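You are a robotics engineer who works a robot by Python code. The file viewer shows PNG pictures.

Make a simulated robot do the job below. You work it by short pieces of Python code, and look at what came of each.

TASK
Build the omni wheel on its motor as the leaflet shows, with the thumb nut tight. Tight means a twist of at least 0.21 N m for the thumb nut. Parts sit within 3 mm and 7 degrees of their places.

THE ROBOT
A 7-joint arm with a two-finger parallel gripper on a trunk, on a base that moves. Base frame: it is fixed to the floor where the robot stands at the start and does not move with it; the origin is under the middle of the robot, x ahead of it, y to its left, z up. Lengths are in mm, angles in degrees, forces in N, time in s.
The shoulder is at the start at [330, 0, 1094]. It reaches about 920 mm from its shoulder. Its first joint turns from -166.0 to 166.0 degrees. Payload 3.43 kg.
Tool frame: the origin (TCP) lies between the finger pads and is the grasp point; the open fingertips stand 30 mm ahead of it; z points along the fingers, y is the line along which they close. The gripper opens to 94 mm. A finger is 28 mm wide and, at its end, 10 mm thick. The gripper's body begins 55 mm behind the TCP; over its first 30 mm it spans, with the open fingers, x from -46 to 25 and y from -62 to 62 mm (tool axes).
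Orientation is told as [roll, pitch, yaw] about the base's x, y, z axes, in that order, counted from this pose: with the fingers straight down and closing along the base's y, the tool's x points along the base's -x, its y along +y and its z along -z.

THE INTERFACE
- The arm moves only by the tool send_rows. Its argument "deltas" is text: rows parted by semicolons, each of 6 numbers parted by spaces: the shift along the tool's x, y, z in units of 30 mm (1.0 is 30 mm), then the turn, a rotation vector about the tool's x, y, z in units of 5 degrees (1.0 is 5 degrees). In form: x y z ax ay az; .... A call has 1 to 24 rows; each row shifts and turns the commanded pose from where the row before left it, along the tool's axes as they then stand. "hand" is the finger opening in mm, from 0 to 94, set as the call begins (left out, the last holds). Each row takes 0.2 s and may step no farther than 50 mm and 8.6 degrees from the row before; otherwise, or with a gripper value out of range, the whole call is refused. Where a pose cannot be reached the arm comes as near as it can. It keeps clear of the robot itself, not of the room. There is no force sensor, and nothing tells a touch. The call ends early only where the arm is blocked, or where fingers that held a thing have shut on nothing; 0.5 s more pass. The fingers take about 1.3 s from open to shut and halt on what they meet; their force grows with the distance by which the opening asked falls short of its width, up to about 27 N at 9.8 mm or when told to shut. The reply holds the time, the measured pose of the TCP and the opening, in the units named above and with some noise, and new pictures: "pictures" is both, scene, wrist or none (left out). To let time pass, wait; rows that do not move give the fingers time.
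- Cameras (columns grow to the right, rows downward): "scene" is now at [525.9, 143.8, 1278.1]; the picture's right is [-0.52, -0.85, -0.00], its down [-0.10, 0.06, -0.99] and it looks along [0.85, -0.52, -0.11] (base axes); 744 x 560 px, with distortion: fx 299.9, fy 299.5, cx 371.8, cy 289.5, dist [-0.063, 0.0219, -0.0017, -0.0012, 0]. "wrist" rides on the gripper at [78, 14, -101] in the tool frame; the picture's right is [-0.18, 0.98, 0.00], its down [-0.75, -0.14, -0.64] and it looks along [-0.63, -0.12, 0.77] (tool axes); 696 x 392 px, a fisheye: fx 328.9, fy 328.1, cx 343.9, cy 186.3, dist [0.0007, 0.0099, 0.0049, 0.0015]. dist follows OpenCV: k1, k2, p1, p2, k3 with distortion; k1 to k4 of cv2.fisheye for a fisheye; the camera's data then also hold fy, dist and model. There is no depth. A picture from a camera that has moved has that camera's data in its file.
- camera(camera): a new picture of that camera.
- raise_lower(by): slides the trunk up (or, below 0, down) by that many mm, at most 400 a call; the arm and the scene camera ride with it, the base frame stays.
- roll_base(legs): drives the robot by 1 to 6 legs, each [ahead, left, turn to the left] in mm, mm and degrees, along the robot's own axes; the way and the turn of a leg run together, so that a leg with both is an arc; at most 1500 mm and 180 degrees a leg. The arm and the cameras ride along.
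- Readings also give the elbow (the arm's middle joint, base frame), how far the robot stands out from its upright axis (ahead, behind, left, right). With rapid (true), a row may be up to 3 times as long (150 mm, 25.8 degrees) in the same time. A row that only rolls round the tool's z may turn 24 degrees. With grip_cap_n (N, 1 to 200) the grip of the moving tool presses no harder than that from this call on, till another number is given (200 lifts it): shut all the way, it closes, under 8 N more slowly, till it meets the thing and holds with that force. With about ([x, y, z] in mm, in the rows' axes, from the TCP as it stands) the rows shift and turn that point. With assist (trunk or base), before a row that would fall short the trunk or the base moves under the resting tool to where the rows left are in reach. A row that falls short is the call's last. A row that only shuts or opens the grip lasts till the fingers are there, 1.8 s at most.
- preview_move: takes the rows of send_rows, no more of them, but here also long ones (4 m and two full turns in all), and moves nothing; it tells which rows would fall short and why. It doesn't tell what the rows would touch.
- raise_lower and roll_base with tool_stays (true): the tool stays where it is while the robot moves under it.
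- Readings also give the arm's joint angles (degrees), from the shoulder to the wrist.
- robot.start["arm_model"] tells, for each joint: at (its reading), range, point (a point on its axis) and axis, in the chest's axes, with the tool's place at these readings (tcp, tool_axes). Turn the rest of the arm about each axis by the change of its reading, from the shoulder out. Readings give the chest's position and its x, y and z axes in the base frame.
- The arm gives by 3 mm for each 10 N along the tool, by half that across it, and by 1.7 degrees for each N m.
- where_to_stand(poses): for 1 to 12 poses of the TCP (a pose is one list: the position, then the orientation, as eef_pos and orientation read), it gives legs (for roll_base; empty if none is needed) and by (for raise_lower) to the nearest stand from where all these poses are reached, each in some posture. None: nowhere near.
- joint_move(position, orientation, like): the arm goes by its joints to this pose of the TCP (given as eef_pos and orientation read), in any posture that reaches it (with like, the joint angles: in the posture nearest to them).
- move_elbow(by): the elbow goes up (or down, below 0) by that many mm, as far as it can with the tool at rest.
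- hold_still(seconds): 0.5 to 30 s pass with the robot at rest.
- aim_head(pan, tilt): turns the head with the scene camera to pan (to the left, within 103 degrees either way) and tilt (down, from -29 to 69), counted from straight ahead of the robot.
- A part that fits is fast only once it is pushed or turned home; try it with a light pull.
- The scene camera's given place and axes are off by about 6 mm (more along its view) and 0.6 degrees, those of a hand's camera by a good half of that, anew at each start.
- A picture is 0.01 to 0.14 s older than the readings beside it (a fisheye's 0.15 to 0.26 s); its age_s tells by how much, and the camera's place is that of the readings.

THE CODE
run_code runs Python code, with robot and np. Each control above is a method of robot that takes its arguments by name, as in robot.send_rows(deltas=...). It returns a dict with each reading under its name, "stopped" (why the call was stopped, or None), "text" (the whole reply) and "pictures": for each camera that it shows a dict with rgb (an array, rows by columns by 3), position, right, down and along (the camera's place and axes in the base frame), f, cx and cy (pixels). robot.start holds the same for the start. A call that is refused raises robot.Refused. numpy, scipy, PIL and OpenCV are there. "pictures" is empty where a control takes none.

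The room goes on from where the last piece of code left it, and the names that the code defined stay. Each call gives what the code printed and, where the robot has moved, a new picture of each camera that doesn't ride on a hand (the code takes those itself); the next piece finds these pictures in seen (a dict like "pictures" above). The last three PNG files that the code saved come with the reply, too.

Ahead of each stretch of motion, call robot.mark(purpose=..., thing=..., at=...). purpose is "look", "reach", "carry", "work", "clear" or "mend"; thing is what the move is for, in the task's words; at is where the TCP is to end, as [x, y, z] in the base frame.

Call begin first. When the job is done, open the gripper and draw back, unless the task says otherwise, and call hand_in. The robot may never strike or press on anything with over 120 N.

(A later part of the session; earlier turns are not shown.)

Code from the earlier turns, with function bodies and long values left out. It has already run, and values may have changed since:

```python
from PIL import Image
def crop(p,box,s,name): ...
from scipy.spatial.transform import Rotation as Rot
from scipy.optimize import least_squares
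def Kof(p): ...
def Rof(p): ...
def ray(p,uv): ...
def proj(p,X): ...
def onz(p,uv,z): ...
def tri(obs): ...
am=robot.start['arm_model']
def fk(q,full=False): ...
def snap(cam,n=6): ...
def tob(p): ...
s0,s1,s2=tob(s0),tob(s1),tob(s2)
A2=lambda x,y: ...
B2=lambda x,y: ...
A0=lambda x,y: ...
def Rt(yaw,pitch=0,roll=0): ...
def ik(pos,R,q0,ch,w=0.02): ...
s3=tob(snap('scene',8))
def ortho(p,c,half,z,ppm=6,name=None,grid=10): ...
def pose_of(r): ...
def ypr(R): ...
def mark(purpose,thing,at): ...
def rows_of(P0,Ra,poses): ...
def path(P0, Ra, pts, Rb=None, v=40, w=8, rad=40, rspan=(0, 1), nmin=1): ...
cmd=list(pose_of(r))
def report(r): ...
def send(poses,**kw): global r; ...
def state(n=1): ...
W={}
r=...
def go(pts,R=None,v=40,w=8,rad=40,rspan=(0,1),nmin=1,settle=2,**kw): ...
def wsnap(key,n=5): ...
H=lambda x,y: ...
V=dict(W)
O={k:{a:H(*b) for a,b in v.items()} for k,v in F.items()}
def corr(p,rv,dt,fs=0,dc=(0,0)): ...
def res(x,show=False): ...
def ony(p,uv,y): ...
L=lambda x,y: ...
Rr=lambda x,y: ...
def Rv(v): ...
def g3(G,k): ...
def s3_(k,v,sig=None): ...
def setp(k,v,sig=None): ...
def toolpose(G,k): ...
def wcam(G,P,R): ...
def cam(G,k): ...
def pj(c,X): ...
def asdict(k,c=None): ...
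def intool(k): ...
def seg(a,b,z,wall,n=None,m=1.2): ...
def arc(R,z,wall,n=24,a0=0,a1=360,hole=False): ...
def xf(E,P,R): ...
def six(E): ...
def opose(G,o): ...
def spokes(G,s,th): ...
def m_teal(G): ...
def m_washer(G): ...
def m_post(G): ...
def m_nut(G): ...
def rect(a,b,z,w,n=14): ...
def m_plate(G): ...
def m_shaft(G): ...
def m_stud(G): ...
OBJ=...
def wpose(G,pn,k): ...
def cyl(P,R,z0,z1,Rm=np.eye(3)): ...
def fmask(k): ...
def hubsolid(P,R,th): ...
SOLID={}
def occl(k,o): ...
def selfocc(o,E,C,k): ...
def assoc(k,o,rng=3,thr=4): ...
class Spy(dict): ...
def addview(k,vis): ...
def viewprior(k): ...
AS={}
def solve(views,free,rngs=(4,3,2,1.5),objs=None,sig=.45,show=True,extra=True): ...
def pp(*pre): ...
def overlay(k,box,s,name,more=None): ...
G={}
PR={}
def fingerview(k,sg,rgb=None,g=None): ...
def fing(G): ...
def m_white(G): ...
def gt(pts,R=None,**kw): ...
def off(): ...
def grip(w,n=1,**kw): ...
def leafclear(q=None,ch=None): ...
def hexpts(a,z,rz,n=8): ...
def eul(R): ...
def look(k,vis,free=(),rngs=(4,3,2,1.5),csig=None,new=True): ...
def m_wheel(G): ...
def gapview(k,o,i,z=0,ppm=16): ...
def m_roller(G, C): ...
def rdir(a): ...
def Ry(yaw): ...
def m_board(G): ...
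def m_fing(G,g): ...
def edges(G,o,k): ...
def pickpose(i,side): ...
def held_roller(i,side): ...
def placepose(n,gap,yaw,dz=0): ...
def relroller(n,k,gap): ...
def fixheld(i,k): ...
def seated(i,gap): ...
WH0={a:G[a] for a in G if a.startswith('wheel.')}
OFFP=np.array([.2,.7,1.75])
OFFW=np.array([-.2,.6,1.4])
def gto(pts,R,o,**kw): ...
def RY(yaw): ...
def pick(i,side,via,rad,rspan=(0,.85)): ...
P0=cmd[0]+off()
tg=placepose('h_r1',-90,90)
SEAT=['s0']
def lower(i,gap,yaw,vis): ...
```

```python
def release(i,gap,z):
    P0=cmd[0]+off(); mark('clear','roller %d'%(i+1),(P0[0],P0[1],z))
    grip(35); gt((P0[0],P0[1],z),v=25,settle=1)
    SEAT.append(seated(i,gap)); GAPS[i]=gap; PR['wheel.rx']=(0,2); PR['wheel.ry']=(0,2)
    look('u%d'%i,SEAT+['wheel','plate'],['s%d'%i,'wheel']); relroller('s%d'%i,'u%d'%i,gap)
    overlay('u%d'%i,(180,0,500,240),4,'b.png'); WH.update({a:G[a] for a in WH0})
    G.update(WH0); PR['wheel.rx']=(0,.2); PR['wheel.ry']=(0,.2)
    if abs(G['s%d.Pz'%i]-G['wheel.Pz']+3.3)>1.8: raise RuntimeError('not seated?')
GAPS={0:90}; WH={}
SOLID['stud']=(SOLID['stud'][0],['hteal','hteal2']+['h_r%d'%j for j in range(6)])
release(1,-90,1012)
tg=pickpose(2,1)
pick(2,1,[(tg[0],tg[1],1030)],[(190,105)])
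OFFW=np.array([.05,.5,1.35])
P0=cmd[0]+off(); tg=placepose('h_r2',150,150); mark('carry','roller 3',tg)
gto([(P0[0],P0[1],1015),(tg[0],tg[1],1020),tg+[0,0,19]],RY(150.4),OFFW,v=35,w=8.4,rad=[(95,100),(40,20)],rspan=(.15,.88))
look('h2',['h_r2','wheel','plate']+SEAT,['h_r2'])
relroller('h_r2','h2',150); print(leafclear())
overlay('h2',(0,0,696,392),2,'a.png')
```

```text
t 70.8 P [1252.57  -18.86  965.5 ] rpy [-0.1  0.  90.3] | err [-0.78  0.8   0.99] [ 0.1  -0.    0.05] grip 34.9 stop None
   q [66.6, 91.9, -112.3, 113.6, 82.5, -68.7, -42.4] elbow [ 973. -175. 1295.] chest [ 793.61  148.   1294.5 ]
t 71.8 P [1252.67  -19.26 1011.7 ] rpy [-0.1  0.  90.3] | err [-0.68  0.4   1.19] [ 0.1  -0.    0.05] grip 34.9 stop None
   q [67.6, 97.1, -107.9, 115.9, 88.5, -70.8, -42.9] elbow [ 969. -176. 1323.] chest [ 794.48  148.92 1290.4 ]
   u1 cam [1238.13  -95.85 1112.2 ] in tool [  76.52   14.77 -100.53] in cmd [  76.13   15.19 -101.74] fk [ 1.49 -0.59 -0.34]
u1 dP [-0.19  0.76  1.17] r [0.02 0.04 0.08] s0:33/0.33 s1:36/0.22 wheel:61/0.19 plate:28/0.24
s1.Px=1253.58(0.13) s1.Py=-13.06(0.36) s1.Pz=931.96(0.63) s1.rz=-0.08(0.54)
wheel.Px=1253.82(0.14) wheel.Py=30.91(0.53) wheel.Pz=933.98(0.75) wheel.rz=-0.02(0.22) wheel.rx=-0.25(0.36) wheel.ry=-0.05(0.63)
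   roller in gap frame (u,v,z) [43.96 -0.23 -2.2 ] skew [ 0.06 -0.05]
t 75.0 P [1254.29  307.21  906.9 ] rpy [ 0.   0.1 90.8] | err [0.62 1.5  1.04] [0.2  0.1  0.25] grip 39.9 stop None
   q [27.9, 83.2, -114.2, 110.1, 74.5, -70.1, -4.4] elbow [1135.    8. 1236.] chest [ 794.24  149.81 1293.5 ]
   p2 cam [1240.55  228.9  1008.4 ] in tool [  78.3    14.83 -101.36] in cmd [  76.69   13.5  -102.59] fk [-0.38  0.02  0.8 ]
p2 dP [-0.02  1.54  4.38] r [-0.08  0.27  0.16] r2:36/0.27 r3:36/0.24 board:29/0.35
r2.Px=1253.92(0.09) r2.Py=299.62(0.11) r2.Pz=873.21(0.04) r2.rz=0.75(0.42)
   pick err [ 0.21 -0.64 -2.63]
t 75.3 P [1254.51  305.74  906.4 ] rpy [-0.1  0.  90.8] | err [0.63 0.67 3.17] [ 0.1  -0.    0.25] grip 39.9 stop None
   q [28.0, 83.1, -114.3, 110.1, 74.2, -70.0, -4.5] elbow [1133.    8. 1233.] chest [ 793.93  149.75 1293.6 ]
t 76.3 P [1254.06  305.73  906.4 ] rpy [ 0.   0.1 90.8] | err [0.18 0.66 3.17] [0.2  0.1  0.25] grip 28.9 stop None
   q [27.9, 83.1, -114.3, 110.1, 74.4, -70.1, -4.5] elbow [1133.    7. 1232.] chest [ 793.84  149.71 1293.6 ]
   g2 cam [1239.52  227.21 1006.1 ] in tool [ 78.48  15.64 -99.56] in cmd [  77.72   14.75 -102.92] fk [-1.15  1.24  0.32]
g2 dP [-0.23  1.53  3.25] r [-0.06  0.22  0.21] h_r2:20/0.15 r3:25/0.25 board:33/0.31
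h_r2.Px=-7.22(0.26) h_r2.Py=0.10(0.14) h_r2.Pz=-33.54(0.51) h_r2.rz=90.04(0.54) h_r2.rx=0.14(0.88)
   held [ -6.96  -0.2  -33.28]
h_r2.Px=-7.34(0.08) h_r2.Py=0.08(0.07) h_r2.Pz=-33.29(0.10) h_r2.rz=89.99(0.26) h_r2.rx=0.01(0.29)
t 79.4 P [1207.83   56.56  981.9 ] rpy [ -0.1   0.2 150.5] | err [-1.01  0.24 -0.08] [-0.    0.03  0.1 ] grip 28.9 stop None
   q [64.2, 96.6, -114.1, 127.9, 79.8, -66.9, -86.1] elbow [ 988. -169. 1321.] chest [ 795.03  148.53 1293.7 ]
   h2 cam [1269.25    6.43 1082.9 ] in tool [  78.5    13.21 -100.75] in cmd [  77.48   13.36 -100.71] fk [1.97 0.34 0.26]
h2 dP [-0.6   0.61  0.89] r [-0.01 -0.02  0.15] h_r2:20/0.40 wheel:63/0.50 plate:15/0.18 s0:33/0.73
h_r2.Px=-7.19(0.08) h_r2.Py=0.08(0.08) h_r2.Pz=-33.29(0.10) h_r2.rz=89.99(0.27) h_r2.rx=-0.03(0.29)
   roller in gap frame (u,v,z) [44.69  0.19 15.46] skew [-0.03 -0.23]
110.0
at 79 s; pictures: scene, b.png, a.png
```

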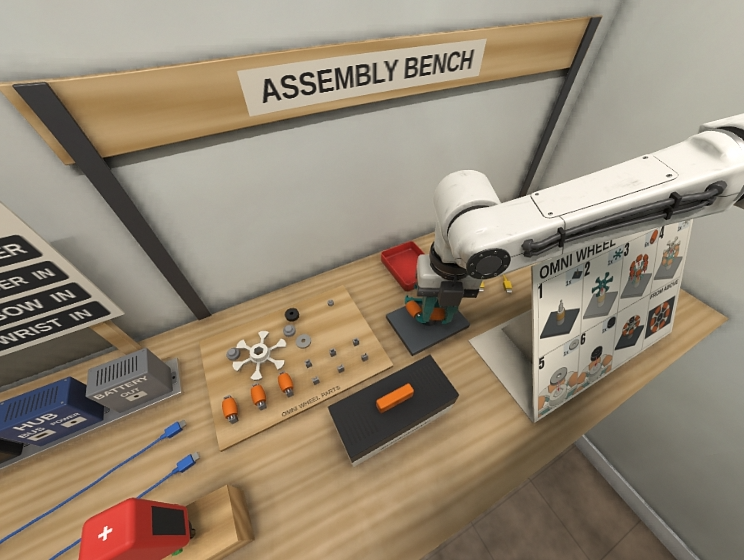

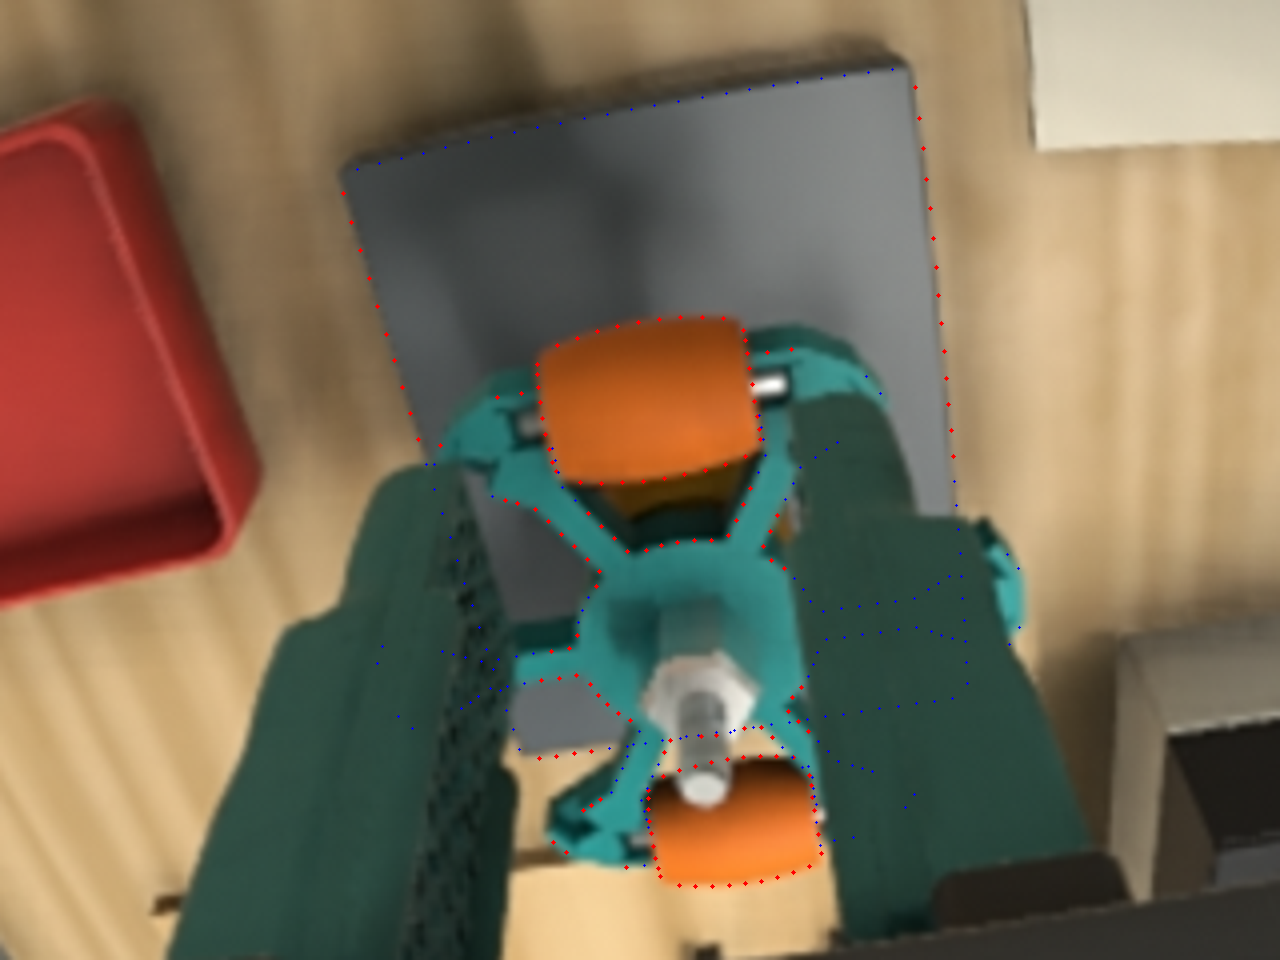

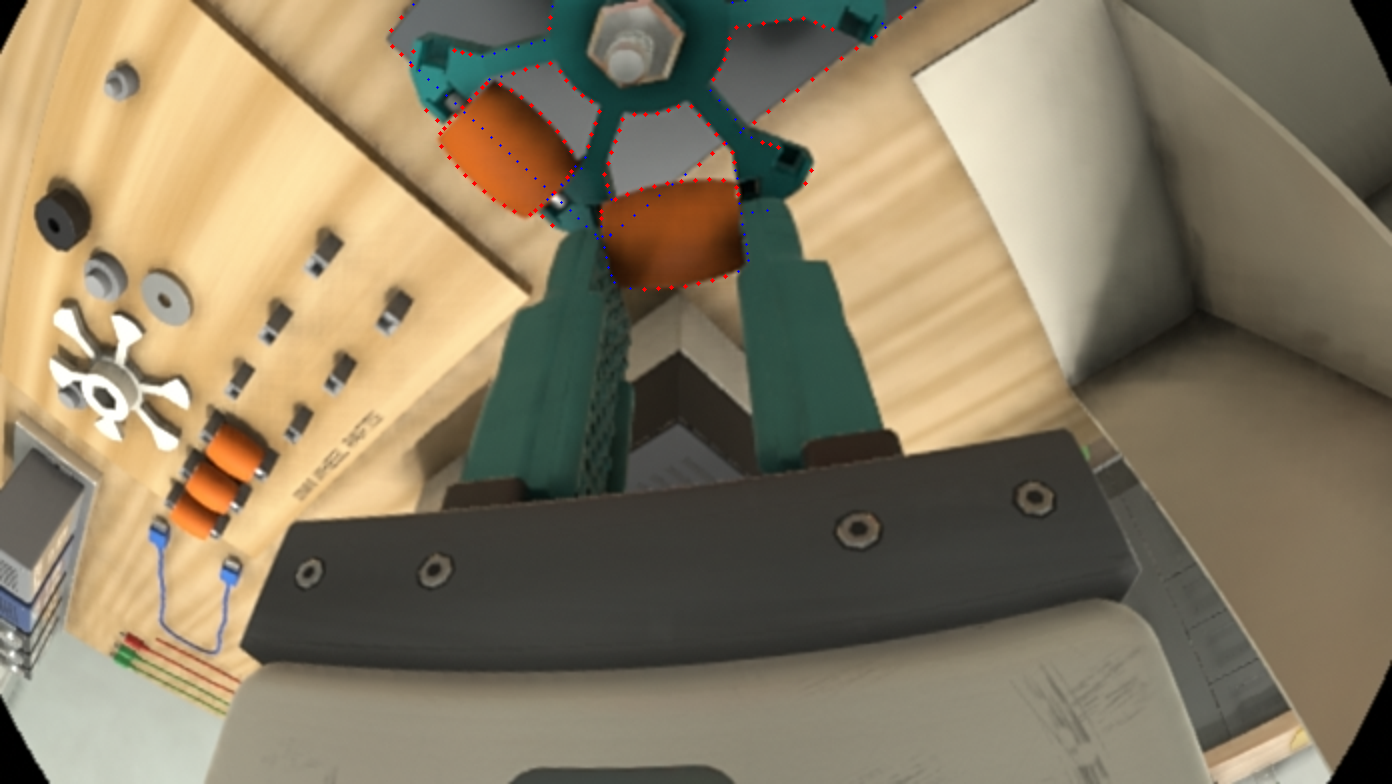

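```python
def wheelprior():
    G.update(WH0)
    for a,s_ in (('Px',.3),('Py',.3),('Pz',.1),('rz',2),('rx',.3),('ry',.3)): PR['wheel.'+a]=(WH0['wheel.'+a] if a not in('rx','ry') else 0,s_)
def hover(i,gap,extra=(),new=True):
    wheelprior(); n='h_r%d'%i
    look('h%d'%i,[n,'wheel','plate']+SEAT+list(extra),[n,'wheel']+SEAT,new=new); relroller(n,'h%d'%i,gap); print('leaf',leafclear())
    overlay('h%d'%i,(0,0,696,392),2,'a.png')
def lower(i,gap,yaw,extra=()):
    n='h_r%d'%i; k='h%d'%i; tg=placepose(n,gap,yaw); rz=G[k+'.rz']; dz=max(0,33.8+G[n+'.Pz'])
    o=.7*off()+.3*OFFW; o[2]=1.35
    gto([tg+[0,0,14],tg+[0,0,dz]],RY(yaw+G['wheel.rz']-.5*rz),o,v=5,rad=3,rspan=(0,.3))
    look('l%d'%i,[n,'wheel','plate']+SEAT+list(extra),[n],csig=2); relroller(n,'l%d'%i,gap); print('leaf',leafclear())
    overlay('l%d'%i,(180,0,500,240),4,'a.png')
hover(2,150,['washer','post1','white','r3'],new=False)
lower(2,150,150,['washer','post1','white','r3'])
```

```text
h2 dP [-0.14  0.67  1.17] r [-0.01 -0.05 -0.21] h_r2:20/0.40 wheel:62/0.29 plate:15/0.34 s0:35/0.16 washer:27/0.27 post1:29/0.13 white:190/0.38 r3:36/0.39
h_r2.Px=-7.19(0.08) h_r2.Py=0.08(0.08) h_r2.Pz=-33.29(0.10) h_r2.rz=89.99(0.27) h_r2.rx=-0.03(0.29)
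wheel.Px=1253.83(0.12) wheel.Py=31.17(0.18) wheel.Pz=934.06(0.10) wheel.rz=-0.27(0.10) wheel.rx=0.12(0.25) wheel.ry=-0.08(0.24)
s0.Px=1253.43(0.13) s0.Py=75.70(0.28) s0.Pz=930.46(0.46) s0.rz=179.72(0.43)
s1.Px=1253.58(0.13) s1.Py=-13.06(0.36) s1.Pz=931.96(0.63) s1.rz=-0.08(0.54)
   roller in gap frame (u,v,z) [44.68  0.37 15.83] skew [-0.44 -0.  ]
leaf 110.0
t 81.1 P [1209.9    56.08  964.9 ] rpy [ -0.2   0.2 149.9] | err [ 0.15 -0.35  1.39] [-0.1   0.03  0.06] grip 28.9 stop None
   q [63.7, 94.7, -115.9, 126.5, 77.6, -66.4, -85.6] elbow [ 986. -168. 1309.] chest [ 794.98  148.62 1293.7 ]
   l2 cam [1270.08    5.29 1066.6 ] in tool [  77.9    13.4  -101.48] in cmd [  78.18   13.72 -102.88] fk [ 1.6   0.04 -0.08]
l2 dP [0.68 0.03 2.78] r [-0.04 -0.04 -0.15] h_r2:20/0.43 wheel:58/0.68 plate:14/0.62 s0:36/0.61 washer:27/0.30 post1:30/0.12 white:189/0.32 r3:36/0.51
h_r2.Px=-7.22(0.08) h_r2.Py=0.05(0.08) h_r2.Pz=-33.31(0.10) h_r2.rz=90.07(0.27) h_r2.rx=-0.01(0.29)
   roller in gap frame (u,v,z) [42.87  0.05 -1.04] skew [-0.03  0.05]
leaf 95.0
at 81 s; pictures: scene, a.png
```

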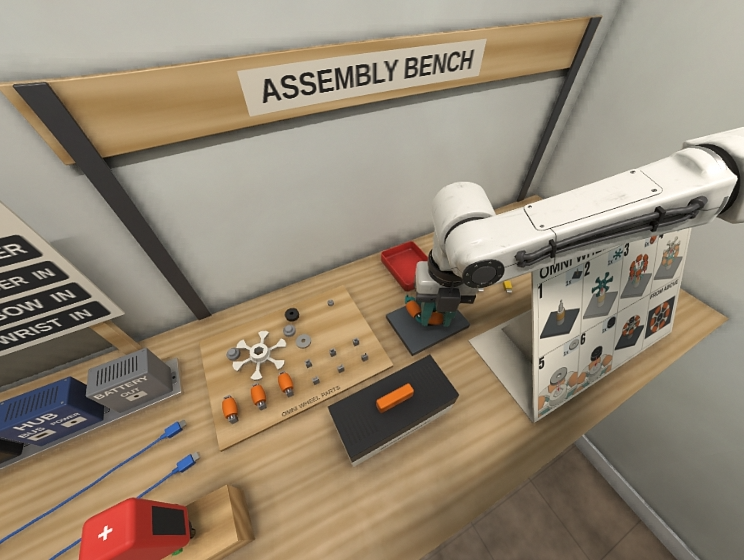

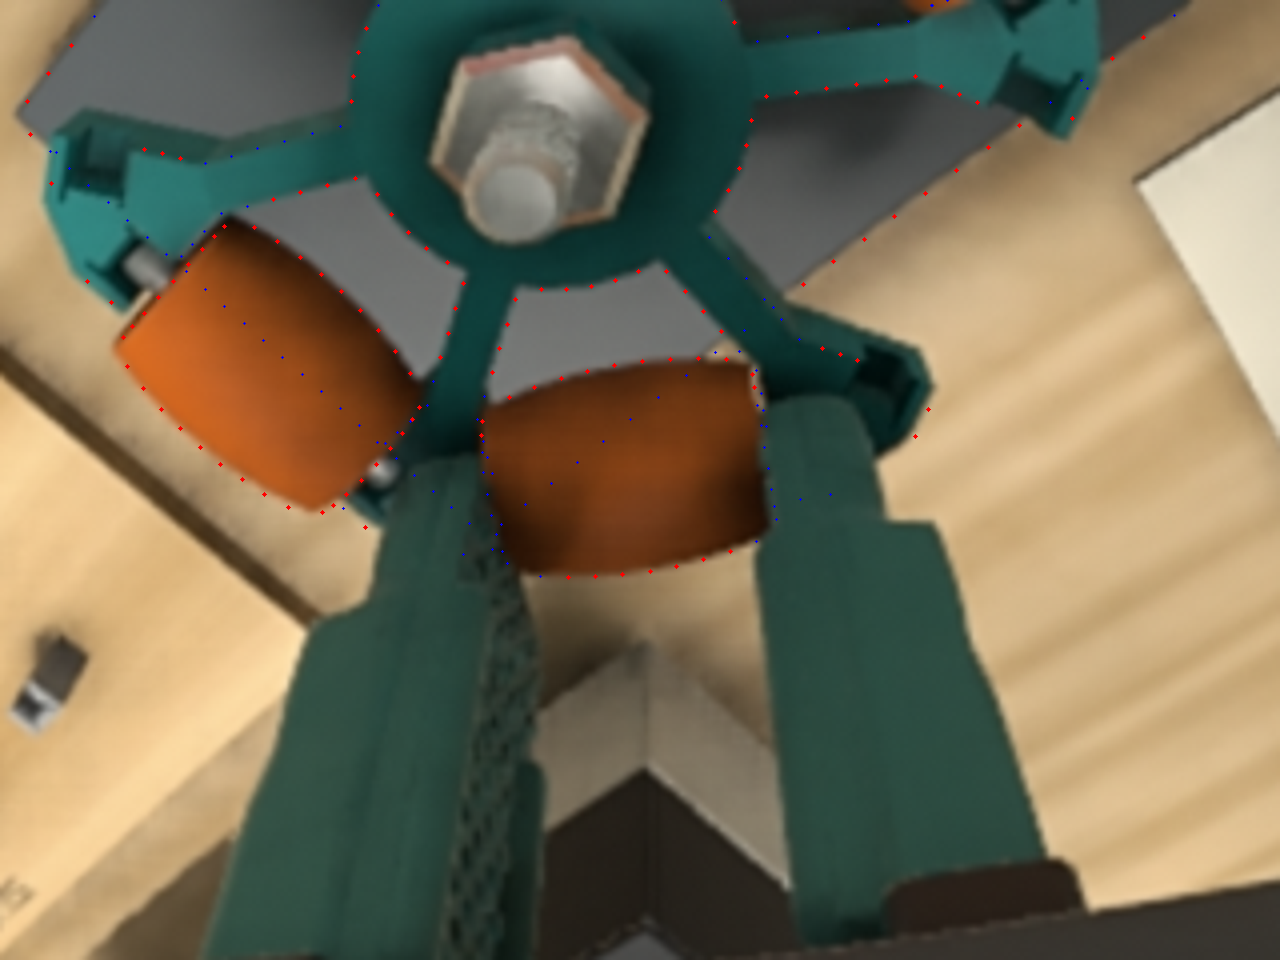

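```python
def freewheel():
    for a,s_ in (('Px',1),('Py',1),('Pz',1),('rz',3),('rx',4),('ry',4)): PR['wheel.'+a]=(WH0['wheel.'+a] if a not in('rx','ry') else 0,s_)
freewheel()
look('l2',['h_r2','wheel','plate','stud','s0','washer','post1','r3'],['h_r2','wheel','s0'],new=False,csig=2); relroller('h_r2','l2',150); relroller('s0','l2',90)
overlay('l2',(180,0,500,240),4,'a.png')
```

```text
l2 dP [0.35 0.37 2.37] r [-0.05 -0.11 -0.11] h_r2:20/0.44 wheel:61/0.16 plate:12/0.44 stud:16/0.25 s0:35/0.29 washer:27/0.35 post1:30/0.28 r3:36/0.35
h_r2.Px=-7.22(0.08) h_r2.Py=0.05(0.08) h_r2.Pz=-33.31(0.10) h_r2.rz=90.07(0.27) h_r2.rx=-0.01(0.29)
wheel.Px=1253.53(0.09) wheel.Py=31.39(0.13) wheel.Pz=935.22(0.32) wheel.rz=-0.55(0.11) wheel.rx=-1.85(0.34) wheel.ry=-3.37(0.33)
s0.Px=1253.62(0.09) s0.Py=75.36(0.24) s0.Pz=931.03(0.47) s0.rz=181.18(0.45)
   roller in gap frame (u,v,z) [43.02  0.15  0.28] skew [-0.34 -0.02]
   roller in gap frame (u,v,z) [44.08  0.54 -2.77] skew [-1.79  3.33]
at 81 s; pictures: a.png
```

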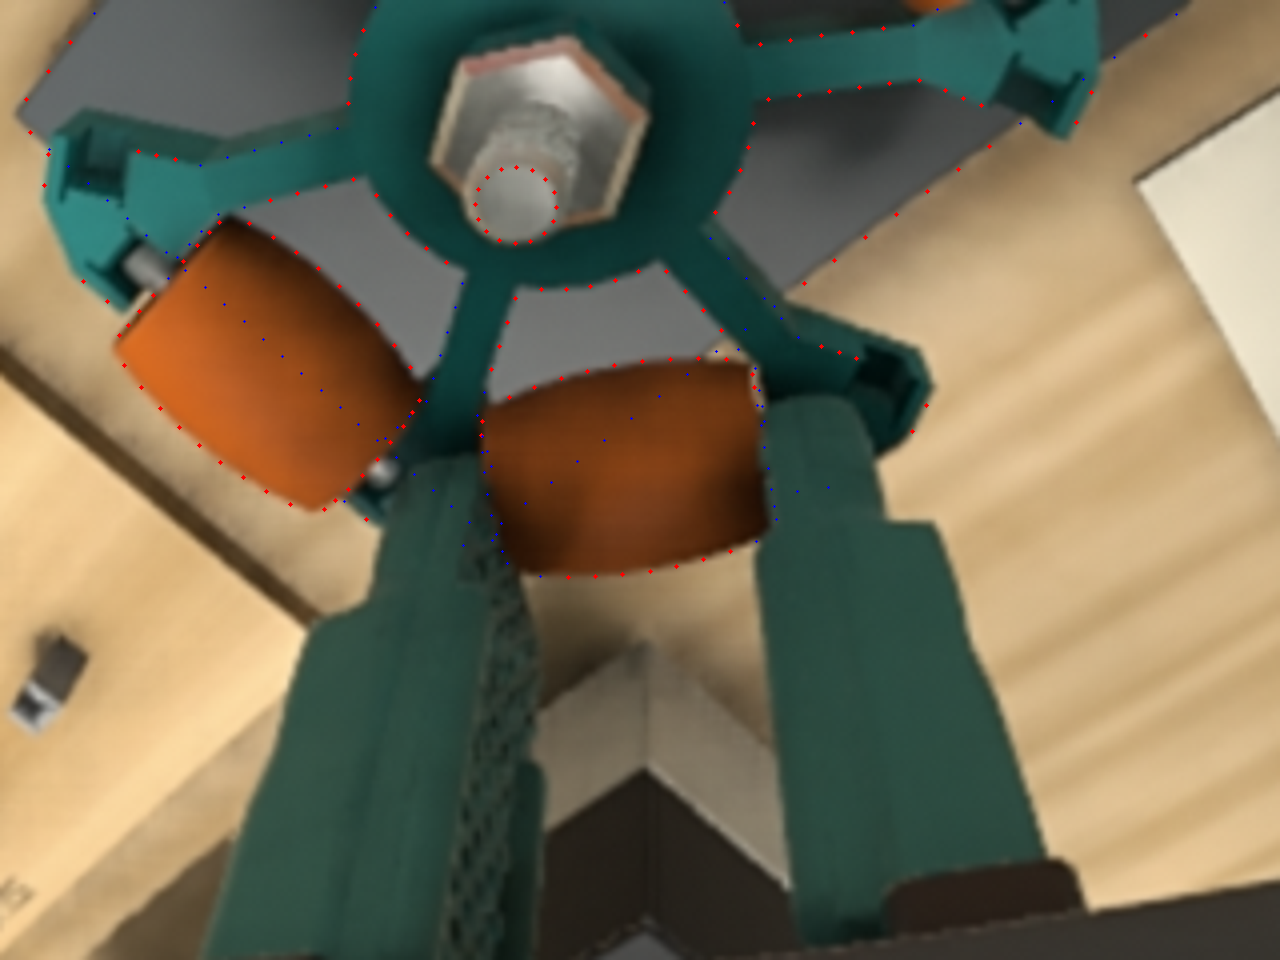

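```python
go(cmd[0]+.7*rdir(150),v=3,settle=2)
look('l2',['h_r2','wheel','plate','stud','s0','washer','post1','r3'],['h_r2','wheel','s0'],csig=2); relroller('h_r2','l2',150); relroller('s0','l2',90)
overlay('l2',(180,0,500,240),4,'a.png')
```

```text
t 81.8 P [1209.97   58.27  964.6 ] rpy [ -0.2   0.2 150. ] | err [0.84 1.49 1.09] [-0.1   0.03  0.16] grip 28.9 stop None
   q [63.8, 94.7, -116.0, 126.7, 77.4, -66.4, -85.5] elbow [ 986. -168. 1309.] chest [ 795.03  148.53 1293.6 ]
   l2 cam [1268.97    5.26 1066.1 ] in tool [  77.95   16.06 -101.29] in cmd [  77.92   14.3  -102.38] fk [ 0.5  -2.36 -0.17]
l2 dP [0.14 0.46 1.8 ] r [-0.04 -0.12 -0.1 ] h_r2:20/0.44 wheel:58/0.30 plate:12/0.47 stud:16/0.43 s0:36/0.20 washer:27/0.40 post1:29/0.20 r3:36/0.25
h_r2.Px=-7.20(0.08) h_r2.Py=0.04(0.08) h_r2.Pz=-33.30(0.10) h_r2.rz=90.06(0.27) h_r2.rx=0.00(0.29)
wheel.Px=1253.85(0.09) wheel.Py=31.14(0.13) wheel.Pz=934.44(0.33) wheel.rz=-0.55(0.11) wheel.rx=-0.03(0.39) wheel.ry=-0.48(0.38)
s0.Px=1253.62(0.09) s0.Py=75.60(0.21) s0.Pz=930.87(0.41) s0.rz=179.41(0.41)
   roller in gap frame (u,v,z) [44.28  0.13 -2.07] skew [-0.35  0.09]
   roller in gap frame (u,v,z) [44.45  0.69 -3.55] skew [0.04 0.48]
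at 82 s; pictures: scene, a.png
```

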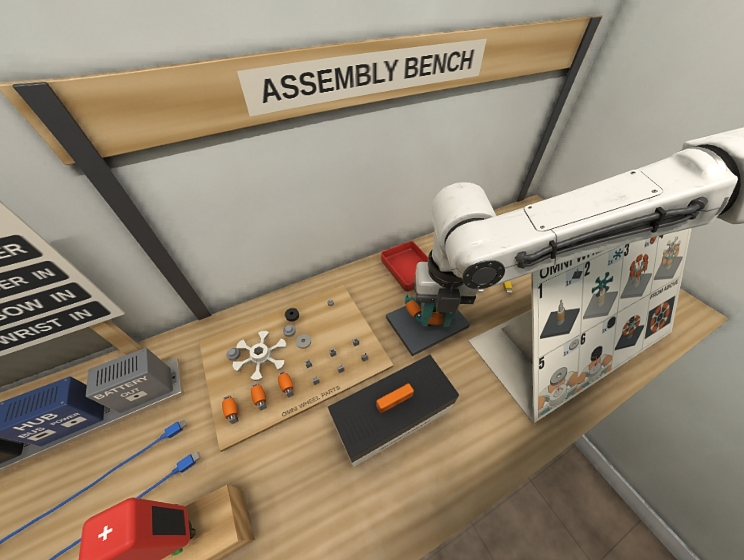

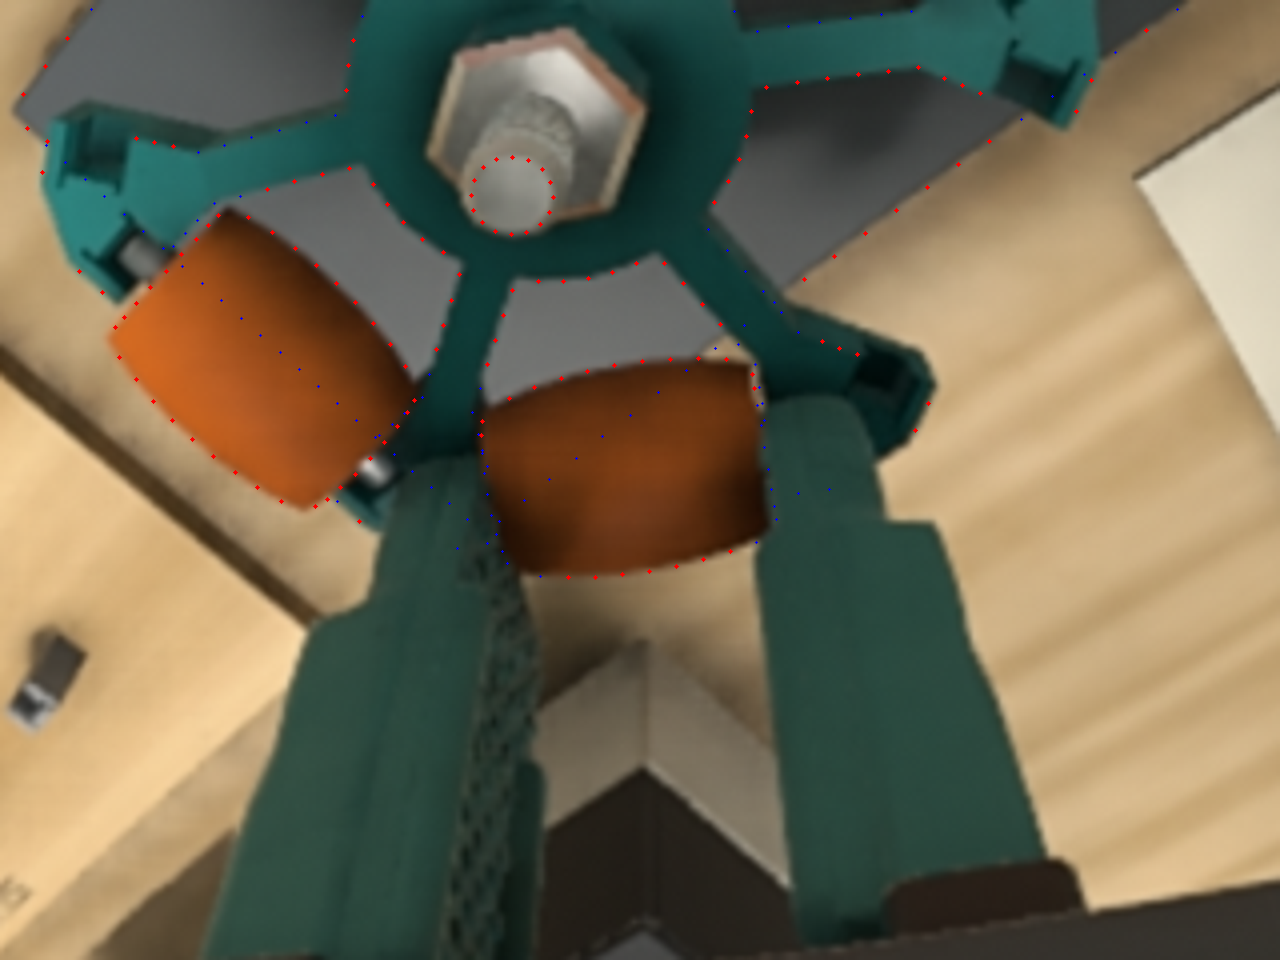

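```python
def release(i,gap,z,extra=()):
    P0=cmd[0]+off(); mark('clear','roller %d'%(i+1),(P0[0],P0[1],z))
    grip(34); gt((P0[0],P0[1],z),v=25,settle=2)
    SEAT.append(seated(i,gap)); GAPS[i]=gap; freewheel()
    look('u%d'%i,SEAT+['wheel','plate']+list(extra),SEAT+['wheel'])
    for j,g_ in GAPS.items():
        if len(AS['u%d'%i,'s%d'%j][0])>10: print(j,end=''); relroller('s%d'%j,'u%d'%i,g_)
    overlay('u%d'%i,(180,0,500,240),4,'b.png'); WH0.update({a:G[a] for a in ('wheel.Px','wheel.Py','wheel.rz')})
release(2,150,995,['washer','post1'])
def rs(x): return np.r_[np.ravel([proj(corr(V[a],x[:3],x[3:6]),X)-O[k][a] for k,X in KP.items() for a in ('s0','s2')]),x[:3]/.6*.3,x[3:6]/6*.3]
KP={'white':g3(G,'white.P')+opose(G,'white')[1]@[0,0,G['Wh.h']],'teal':g3(G,'teal.P'),'washer':g3(G,'washer.P'),'nut':g3(G,'nut.P'),'post1':g3(G,'post1.P'),'stud':g3(G,'motor.P')+[0,0,G['M.hs']],'plateBL':g3(G,'motor.P')+[54.3,75.3,0]}
sc=least_squares(rs,np.zeros(6)); print(sc.x,np.abs(sc.fun).max()); SC=lambda p:corr(tob(p),sc.x[:3],sc.x[3:6])
a=np.array(Image.fromarray(s0['rgb']).crop((275,330,320,375)).resize((630,630),Image.LANCZOS)); b=np.array(Image.fromarray(s3['rgb']).crop((70,434,196,560)).resize((630,630),Image.LANCZOS)); Image.fromarray(np.hstack([a,b])).save('a.png')
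```

```text
t 82.8 P [1210.06   58.32  964.2 ] rpy [ -0.2   0.2 150. ] | err [0.92 1.54 0.69] [-0.1   0.03  0.16] grip 34.0 stop None
   q [63.7, 94.6, -116.0, 126.6, 77.4, -66.4, -85.5] elbow [ 986. -168. 1309.] chest [ 795.03  148.53 1293.6 ]
t 83.7 P [1208.7    57.48  993.8 ] rpy [ -0.2   0.2 149.9] | err [-0.44  0.7   0.6 ] [-0.1   0.03  0.06] grip 34.0 stop None
   q [64.4, 97.9, -113.0, 128.4, 81.5, -67.0, -85.8] elbow [ 985. -166. 1330.] chest [ 795.03  148.53 1293.8 ]
   u2 cam [1268.53    4.8  1095.5 ] in tool [  78.54   15.21 -101.48] in cmd [  77.77   14.92 -102.09] fk [ 1.15 -0.64 -0.94]
u2 dP [-0.15  0.06  1.4 ] r [ 0.02 -0.04 -0.1 ] s0:35/0.16 s2:36/0.26 wheel:59/0.23 plate:14/0.34 washer:27/0.16 post1:29/0.22
s0.Px=1253.81(0.14) s0.Py=75.03(0.36) s0.Pz=930.75(0.54) s0.rz=179.58(0.45)
s1.Px=1253.58(0.13) s1.Py=-13.06(0.36) s1.Pz=931.96(0.63) s1.rz=-0.08(0.54)
s2.Px=1215.69(0.20) s2.Py=53.23(0.35) s2.Pz=930.74(0.56) s2.rz=239.94(0.48)
wheel.Px=1254.02(0.15) wheel.Py=30.40(0.30) wheel.Pz=934.52(0.39) wheel.rz=-0.60(0.13) wheel.rx=0.22(0.50) wheel.ry=-0.36(0.42)
0   roller in gap frame (u,v,z) [44.61  0.69 -3.94] skew [-0.17  0.36]
2   roller in gap frame (u,v,z) [44.62 -0.12 -3.62] skew [-0.53  0.37]
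[-0.02 -0.53 -0.38 -2.42 -1.83 -1.81] 1.0546236761928185
at 84 s; pictures: scene, b.png, a.png
```

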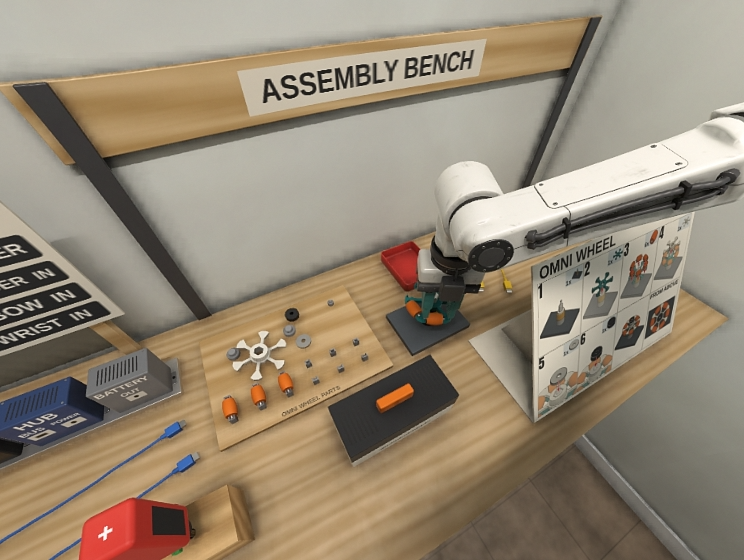

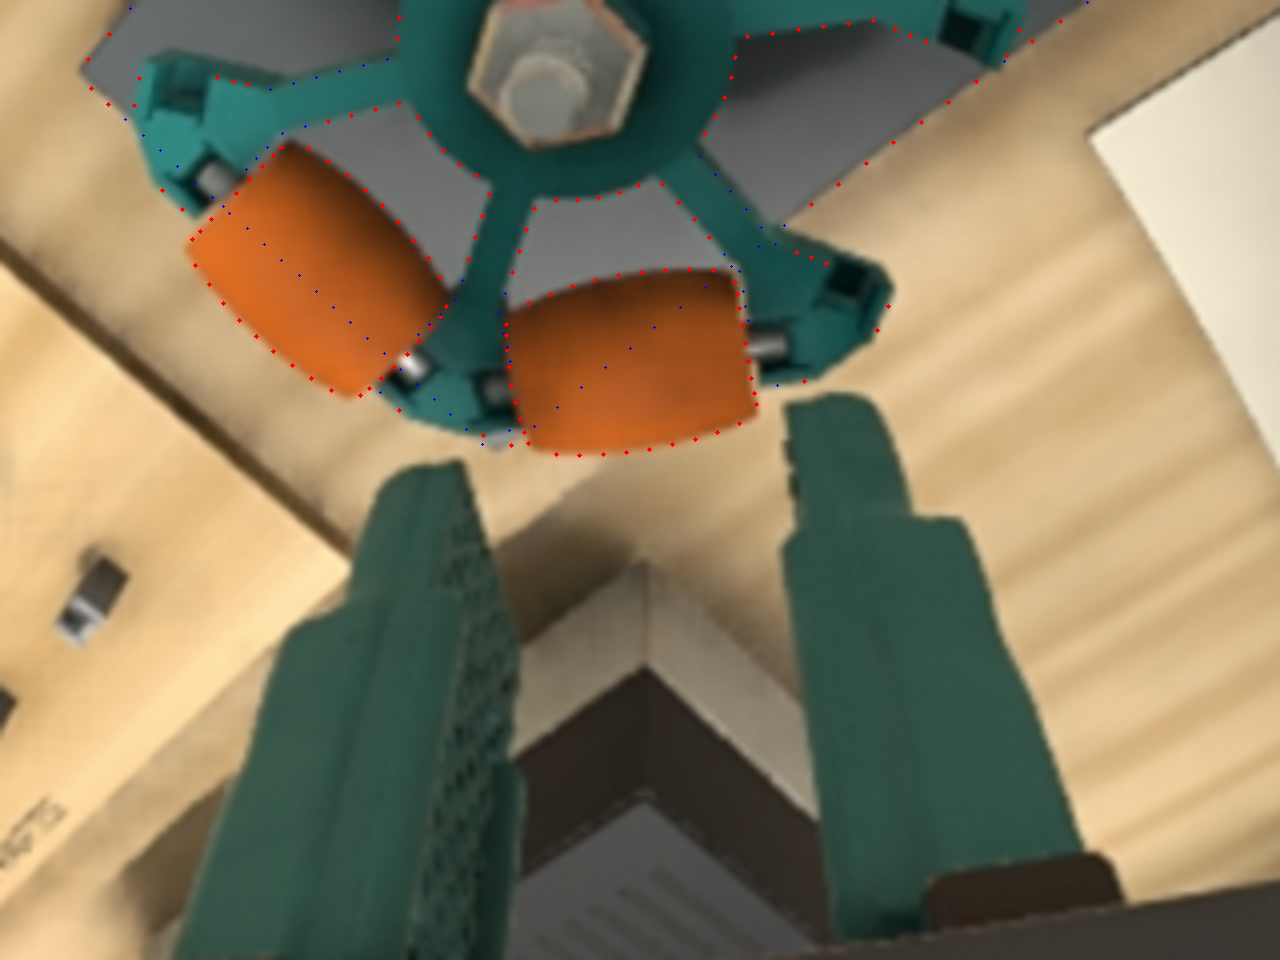

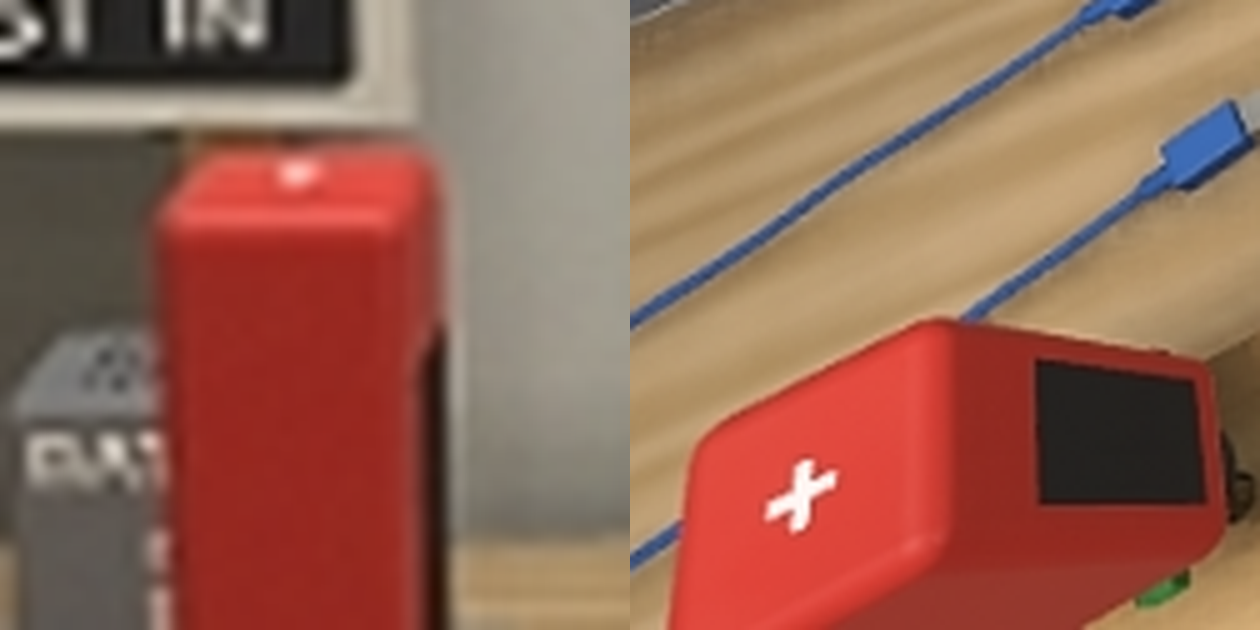

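```python
X,e=tri([(SC(s0),(275+297/14-.5,330+174/14-.5)),(SC(s3),(70+171/5-.5,434+495/5-.5))]); print('red top',X,e, onz(SC(s3),[(70+318/5,434+318/5),(70+322/5,434+548/5)],X[2]-3))
def armpts(q,ch):
    pos,R,P=fk(q,True); P=P+ch; R5=np.eye(3)
    for i in range(5):
        a=np.array(am['axis'][i]); R5=R5@Rot.from_rotvec(a/np.linalg.norm(a)*np.radians(q[i]-am['at'][i])).as_matrix()
    a5=R5@np.array(am['axis'][4]); return P[3],P[4],P[4]+a5*((P[5]-P[4])@a5),P[5]
for i in (3,4,5):
    q_,e=ik(pickpose(i,1),Rt(90),W['g2']['q'],W['g2']['chest']); print(i,q_.round(),np.round(armpts(q_,W['g2']['chest'])).tolist())
WH0.update({'wheel.Px':1253.85,'wheel.Py':31.05})
def pick(i,side,via,rad,rspan=(0,.85)):
    tg=pickpose(i,side); mark('reach','roller %d'%(i+1),tg)
    gto(via+[tg],RY(90.55),OFFP,v=35,w=8.4,rad=rad,rspan=rspan,settle=3,hand=40)
    k='p%d'%i; vis=['r%d'%j for j in range(i,min(i+3,6))]+['board','white']
    look(k,vis,['r%d'%i]); e=pickpose(i,side)-g3(G,k+'.P'); print('   pick err',e)
    if abs(e[2])>1 or abs(e[0])>1.2 or abs(e[1])>1.5: raise RuntimeError('check')
    grip(0); n=held_roller(i,side); k2='g%d'%i
    if not 27.5<r['gripper_width']<30: raise RuntimeError('grip')
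    look(k2,[n]+vis[1:],[n]); fixheld(i,k2)
    solve([k2],lambda a:a.startswith(n),rngs=(2,1.5),show=False); pp(n)
OFFP=np.array([.3,1.0,1.8])
tg=pickpose(3,-1)
pick(3,-1,[(tg[0],tg[1],1015)],[(220,90)],rspan=(0,.85))
wheelprior()
P0=cmd[0]+off(); tg=placepose('h_r3',-30,150); mark('carry','roller 4',tg)
gto([(P0[0],P0[1],1030),(tg[0],tg[1],1033),tg+[0,0,19]],RY(150+G['wheel.rz']),OFFW,v=38,w=8.4,rad=[(110,130),(35,28)],rspan=(.15,.9))
hover(3,-30,['stud'])
```

```text
red top [1085.65  520.87 1076.16] [array([0.2, 0.1]), array([-0.7,  0.3])] [[1103.16  498.91 1073.16]
 [1065.55  497.99 1073.16]]
3 [  21.   82. -112.  106.   75.  -71.   -1.] [[1147.0, 52.0, 1228.0], [1185.0, 148.0, 1185.0], [1189.0, 360.0, 1113.0], [1253.0, 359.0, 1113.0]]
4 [  13.   81. -110.  101.   77.  -72.    1.] [[1156.0, 99.0, 1223.0], [1191.0, 197.0, 1182.0], [1189.0, 410.0, 1113.0], [1253.0, 411.0, 1113.0]]
5 [   6.   80. -109.   94.   79.  -72.    1.] [[1159.0, 149.0, 1220.0], [1194.0, 248.0, 1181.0], [1189.0, 461.0, 1113.0], [1254.0, 463.0, 1113.0]]
t 86.8 P [1253.37  343.87  905.7 ] rpy [ 0.   0.  90.6] | err [ 0.1   0.32 -0.11] [ 0.2  -0.    0.05] grip 39.8 stop None
   q [23.2, 80.9, -112.0, 107.2, 74.1, -72.2, -2.4] elbow [1140.   40. 1220.] chest [ 795.02  148.75 1293.7 ]
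   p3 cam [1238.97  266.79 1007.3 ] in tool [  76.93   15.2  -101.6 ] in cmd [  76.62   14.68 -101.54] fk [-0.04  0.18  0.02]
p3 dP [0.1  1.27 1.01] r [-0.    0.3  -0.06] r3:36/0.24 r4:27/0.36 board:30/0.27 white:101/0.26
r3.Px=1253.73(0.08) r3.Py=351.61(0.10) r3.Pz=873.21(0.04) r3.rz=-0.00(0.43)
   pick err [ 0.43 -0.22  0.79]
t 87.6 P [1252.72  342.96  906.5 ] rpy [ 0.   0.  90.6] | err [-0.55 -0.59  0.69] [ 0.2  -0.    0.05] grip 29.0 stop None
   q [23.3, 81.0, -111.9, 107.2, 74.2, -72.3, -2.5] elbow [1140.   40. 1220.] chest [ 795.07  148.66 1293.7 ]
   g3 cam [1239.88  266.37 1007.4 ] in tool [  76.46   13.65 -100.9 ] in cmd [  77.06   13.78 -101.64] fk [1.58 0.04 0.33]
g3 dP [0.26 1.01 1.66] r [ 0.    0.3  -0.05] h_r3:16/0.14 r4:17/0.15 board:34/0.36 white:120/0.23
h_r3.Px=6.87(0.40) h_r3.Py=0.43(0.46) h_r3.Pz=-34.07(0.63) h_r3.rz=90.00(0.67) h_r3.rx=-0.01(0.89)
   held [  7.04  -0.32 -34.26]
h_r3.Px=7.01(0.09) h_r3.Py=0.06(0.10) h_r3.Pz=-34.26(0.10) h_r3.rz=89.98(0.28) h_r3.rx=0.02(0.29)
t 90.9 P [1297.98    6.08  984.1 ] rpy [ -0.3   0.3 149.4] | err [0.24 1.43 1.15] [-0.2   0.13 -0.  ] grip 29.0 stop None
   q [60.1, 91.8, -108.2, 107.1, 86.1, -71.8, -101.9] elbow [1010. -156. 1293.] chest [ 794.87  149.69 1292.  ]
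   h3 cam [1357.1   -46.53 1083.9 ] in tool [ 78.18  14.67 -99.47] in cmd [  77.44   13.66 -100.74] fk [ 0.74  0.48 -0.26]
h3 dP [-0.14  0.18  2.27] r [ 0.03 -0.15 -0.08] h_r3:16/0.39 wheel:13/0.07 plate:17/0.44 s0:11/0.10 s1:10/0.09 s2:6/0.18 stud:7/1.10
h_r3.Px=7.08(0.10) h_r3.Py=0.07(0.10) h_r3.Pz=-34.26(0.10) h_r3.rz=89.97(0.28) h_r3.rx=0.03(0.29)
wheel.Px=1253.72(0.19) wheel.Py=30.89(0.19) wheel.Pz=934.04(0.10) wheel.rz=-0.41(0.46) wheel.rx=-0.01(0.29) wheel.ry=0.00(0.29)
s0.Px=1253.22(1.50) s0.Py=75.38(1.42) s0.Pz=931.09(1.97) s0.rz=180.45(1.54)
s1.Px=1253.15(1.59) s1.Py=-12.95(0.31) s1.Pz=931.19(1.97) s1.rz=0.09(1.15)
s2.Px=1215.57(1.54) s2.Py=53.16(1.36) s2.Pz=931.21(1.98) s2.rz=240.13(1.44)
   roller in gap frame (u,v,z) [44.13 -0.19 16.89] skew [0.29 0.18]
leaf 118.0
at 91 s; pictures: scene, a.png
```

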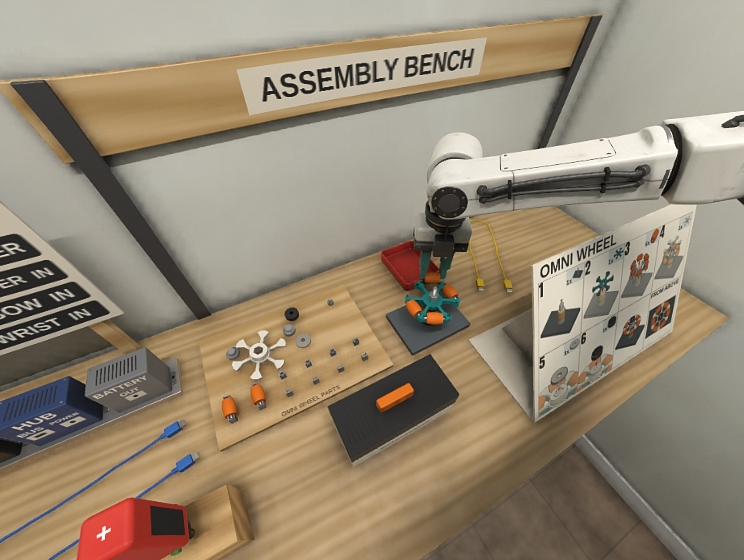

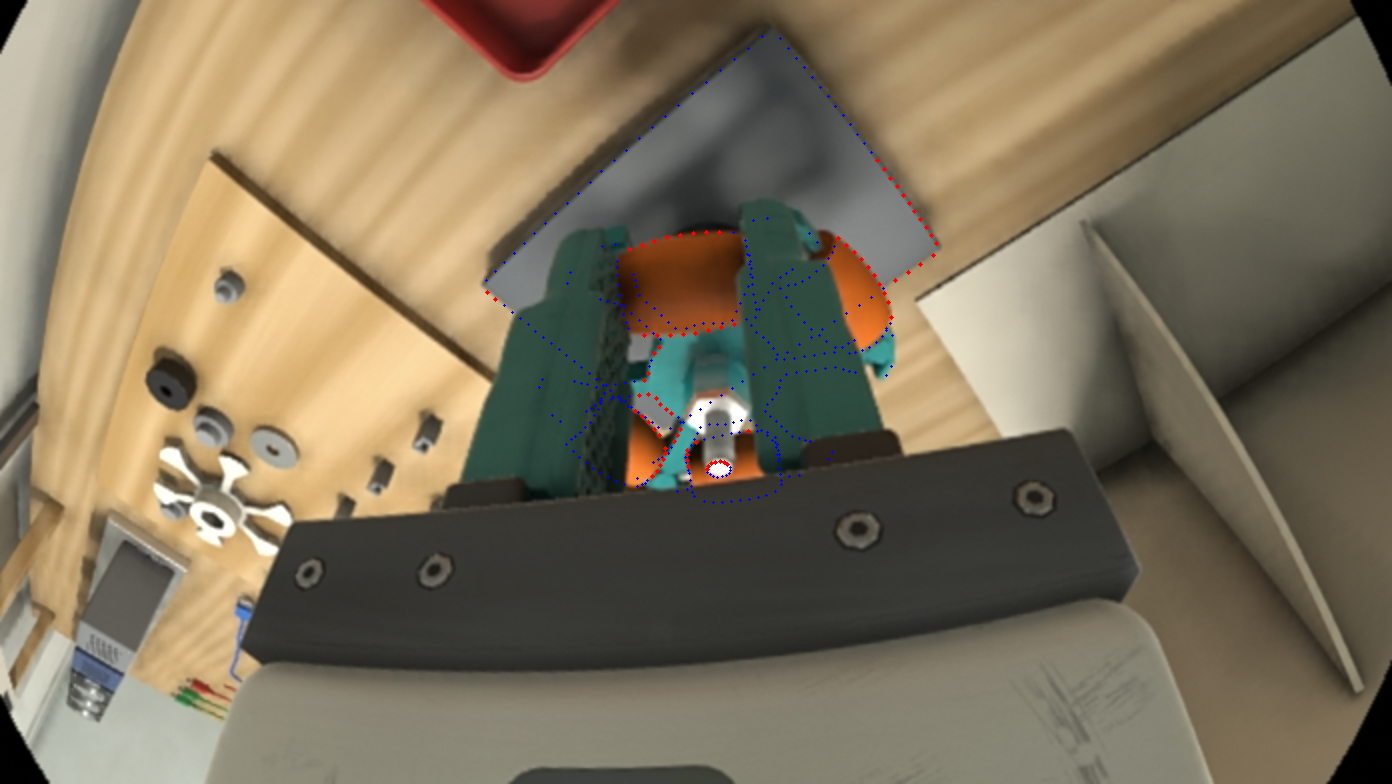

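```python
def seatprior():
    for j,g_ in GAPS.items():
        Pw,Rw=opose(G,'wheel'); s3_('s%d.P'%j,Pw+Rw@(44.1*rdir(g_)+[0,0,-3.1]),.5); setp('s%d.rz'%j,g_+90+G['wheel.rz'],1)
wheelprior(); seatprior()
hover(3,-30,['washer','post1','white','board','nut'],new=False)
lower(3,-30,150,['washer','post1','white','board','nut'])
freewheel(); look('l3',['h_r3','wheel','plate','washer','post1','white','board']+SEAT,['wheel']+SEAT,new=False,csig=2); relroller('h_r3','l3',-30)
```

```text
h3 dP [0.21 0.25 2.07] r [ 0.08 -0.17 -0.33] h_r3:16/0.41 wheel:17/0.12 plate:9/0.79 s0:10/0.16 s1:10/0.13 s2:9/0.30 washer:28/0.55 post1:25/0.27 white:182/0.27 board:61/0.44 nut:16/0.26
h_r3.Px=7.08(0.10) h_r3.Py=0.07(0.10) h_r3.Pz=-34.26(0.10) h_r3.rz=89.97(0.28) h_r3.rx=0.03(0.29)
wheel.Px=1254.13(0.20) wheel.Py=31.10(0.19) wheel.Pz=934.02(0.10) wheel.rz=-0.95(0.45) wheel.rx=-0.01(0.29) wheel.ry=0.01(0.29)
s0.Px=1254.19(0.31) s0.Py=75.40(0.30) s0.Pz=931.18(0.38) s0.rz=179.43(0.92)
s1.Px=1253.38(0.39) s1.Py=-12.65(0.20) s1.Pz=931.01(0.44) s1.rz=-0.51(0.74)
s2.Px=1216.06(0.32) s2.Py=53.70(0.31) s2.Pz=931.04(0.38) s2.rz=239.59(0.88)
   roller in gap frame (u,v,z) [44.14  0.14 16.7 ] skew [0.01 0.24]
leaf 118.0
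t 92.6 P [1297.95    5.49  964.5 ] rpy [ -0.3   0.3 149.4] | err [0.14 0.93 0.57] [-0.2   0.13  0.18] grip 29.0 stop None
   q [59.7, 89.9, -109.7, 106.0, 84.0, -70.9, -101.9] elbow [1014. -151. 1279.] chest [ 794.87  149.69 1292.  ]
   l3 cam [1356.66  -46.99 1064.3 ] in tool [ 77.77  14.77 -99.47] in cmd [  77.24   13.99 -100.16] fk [ 1.08  0.59 -0.29]
l3 dP [0.56 0.41 1.34] r [ 0.07 -0.17 -0.2 ] h_r3:15/0.38 wheel:27/0.41 plate:11/0.57 s0:4/0.37 s1:8/0.26 washer:28/0.35 post1:26/0.14 white:179/0.35 board:64/0.42 nut:16/0.38
h_r3.Px=7.01(0.10) h_r3.Py=0.04(0.10) h_r3.Pz=-34.24(0.10) h_r3.rz=90.00(0.28) h_r3.rx=-0.01(0.29)
   roller in gap frame (u,v,z) [44.53  0.45 -3.02] skew [0.03 0.27]
leaf 102.0
l3 dP [0.77 0.33 1.56] r [ 0.05 -0.13 -0.18] h_r3:15/0.38 wheel:27/0.15 plate:11/0.44 washer:28/0.36 post1:26/0.16 white:179/0.36 board:64/0.40 s0:3/0.21 s1:9/0.08
wheel.Px=1254.23(0.46) wheel.Py=31.20(0.47) wheel.Pz=933.97(0.66) wheel.rz=-0.84(0.37) wheel.rx=1.14(0.71) wheel.ry=0.21(1.08)
s0.Px=1254.36(0.49) s0.Py=75.52(0.34) s0.Pz=931.18(0.43) s0.rz=179.27(0.98)
s1.Px=1253.42(0.41) s1.Py=-12.78(0.24) s1.Pz=930.97(0.44) s1.rz=-0.57(0.77)
s2.Px=1216.06(0.32) s2.Py=53.70(0.31) s2.Pz=931.04(0.38) s2.rz=239.59(0.88)
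   roller in gap frame (u,v,z) [44.74  0.21 -2.16] skew [ 0.13 -0.65]
at 93 s; pictures: scene, a.png
```

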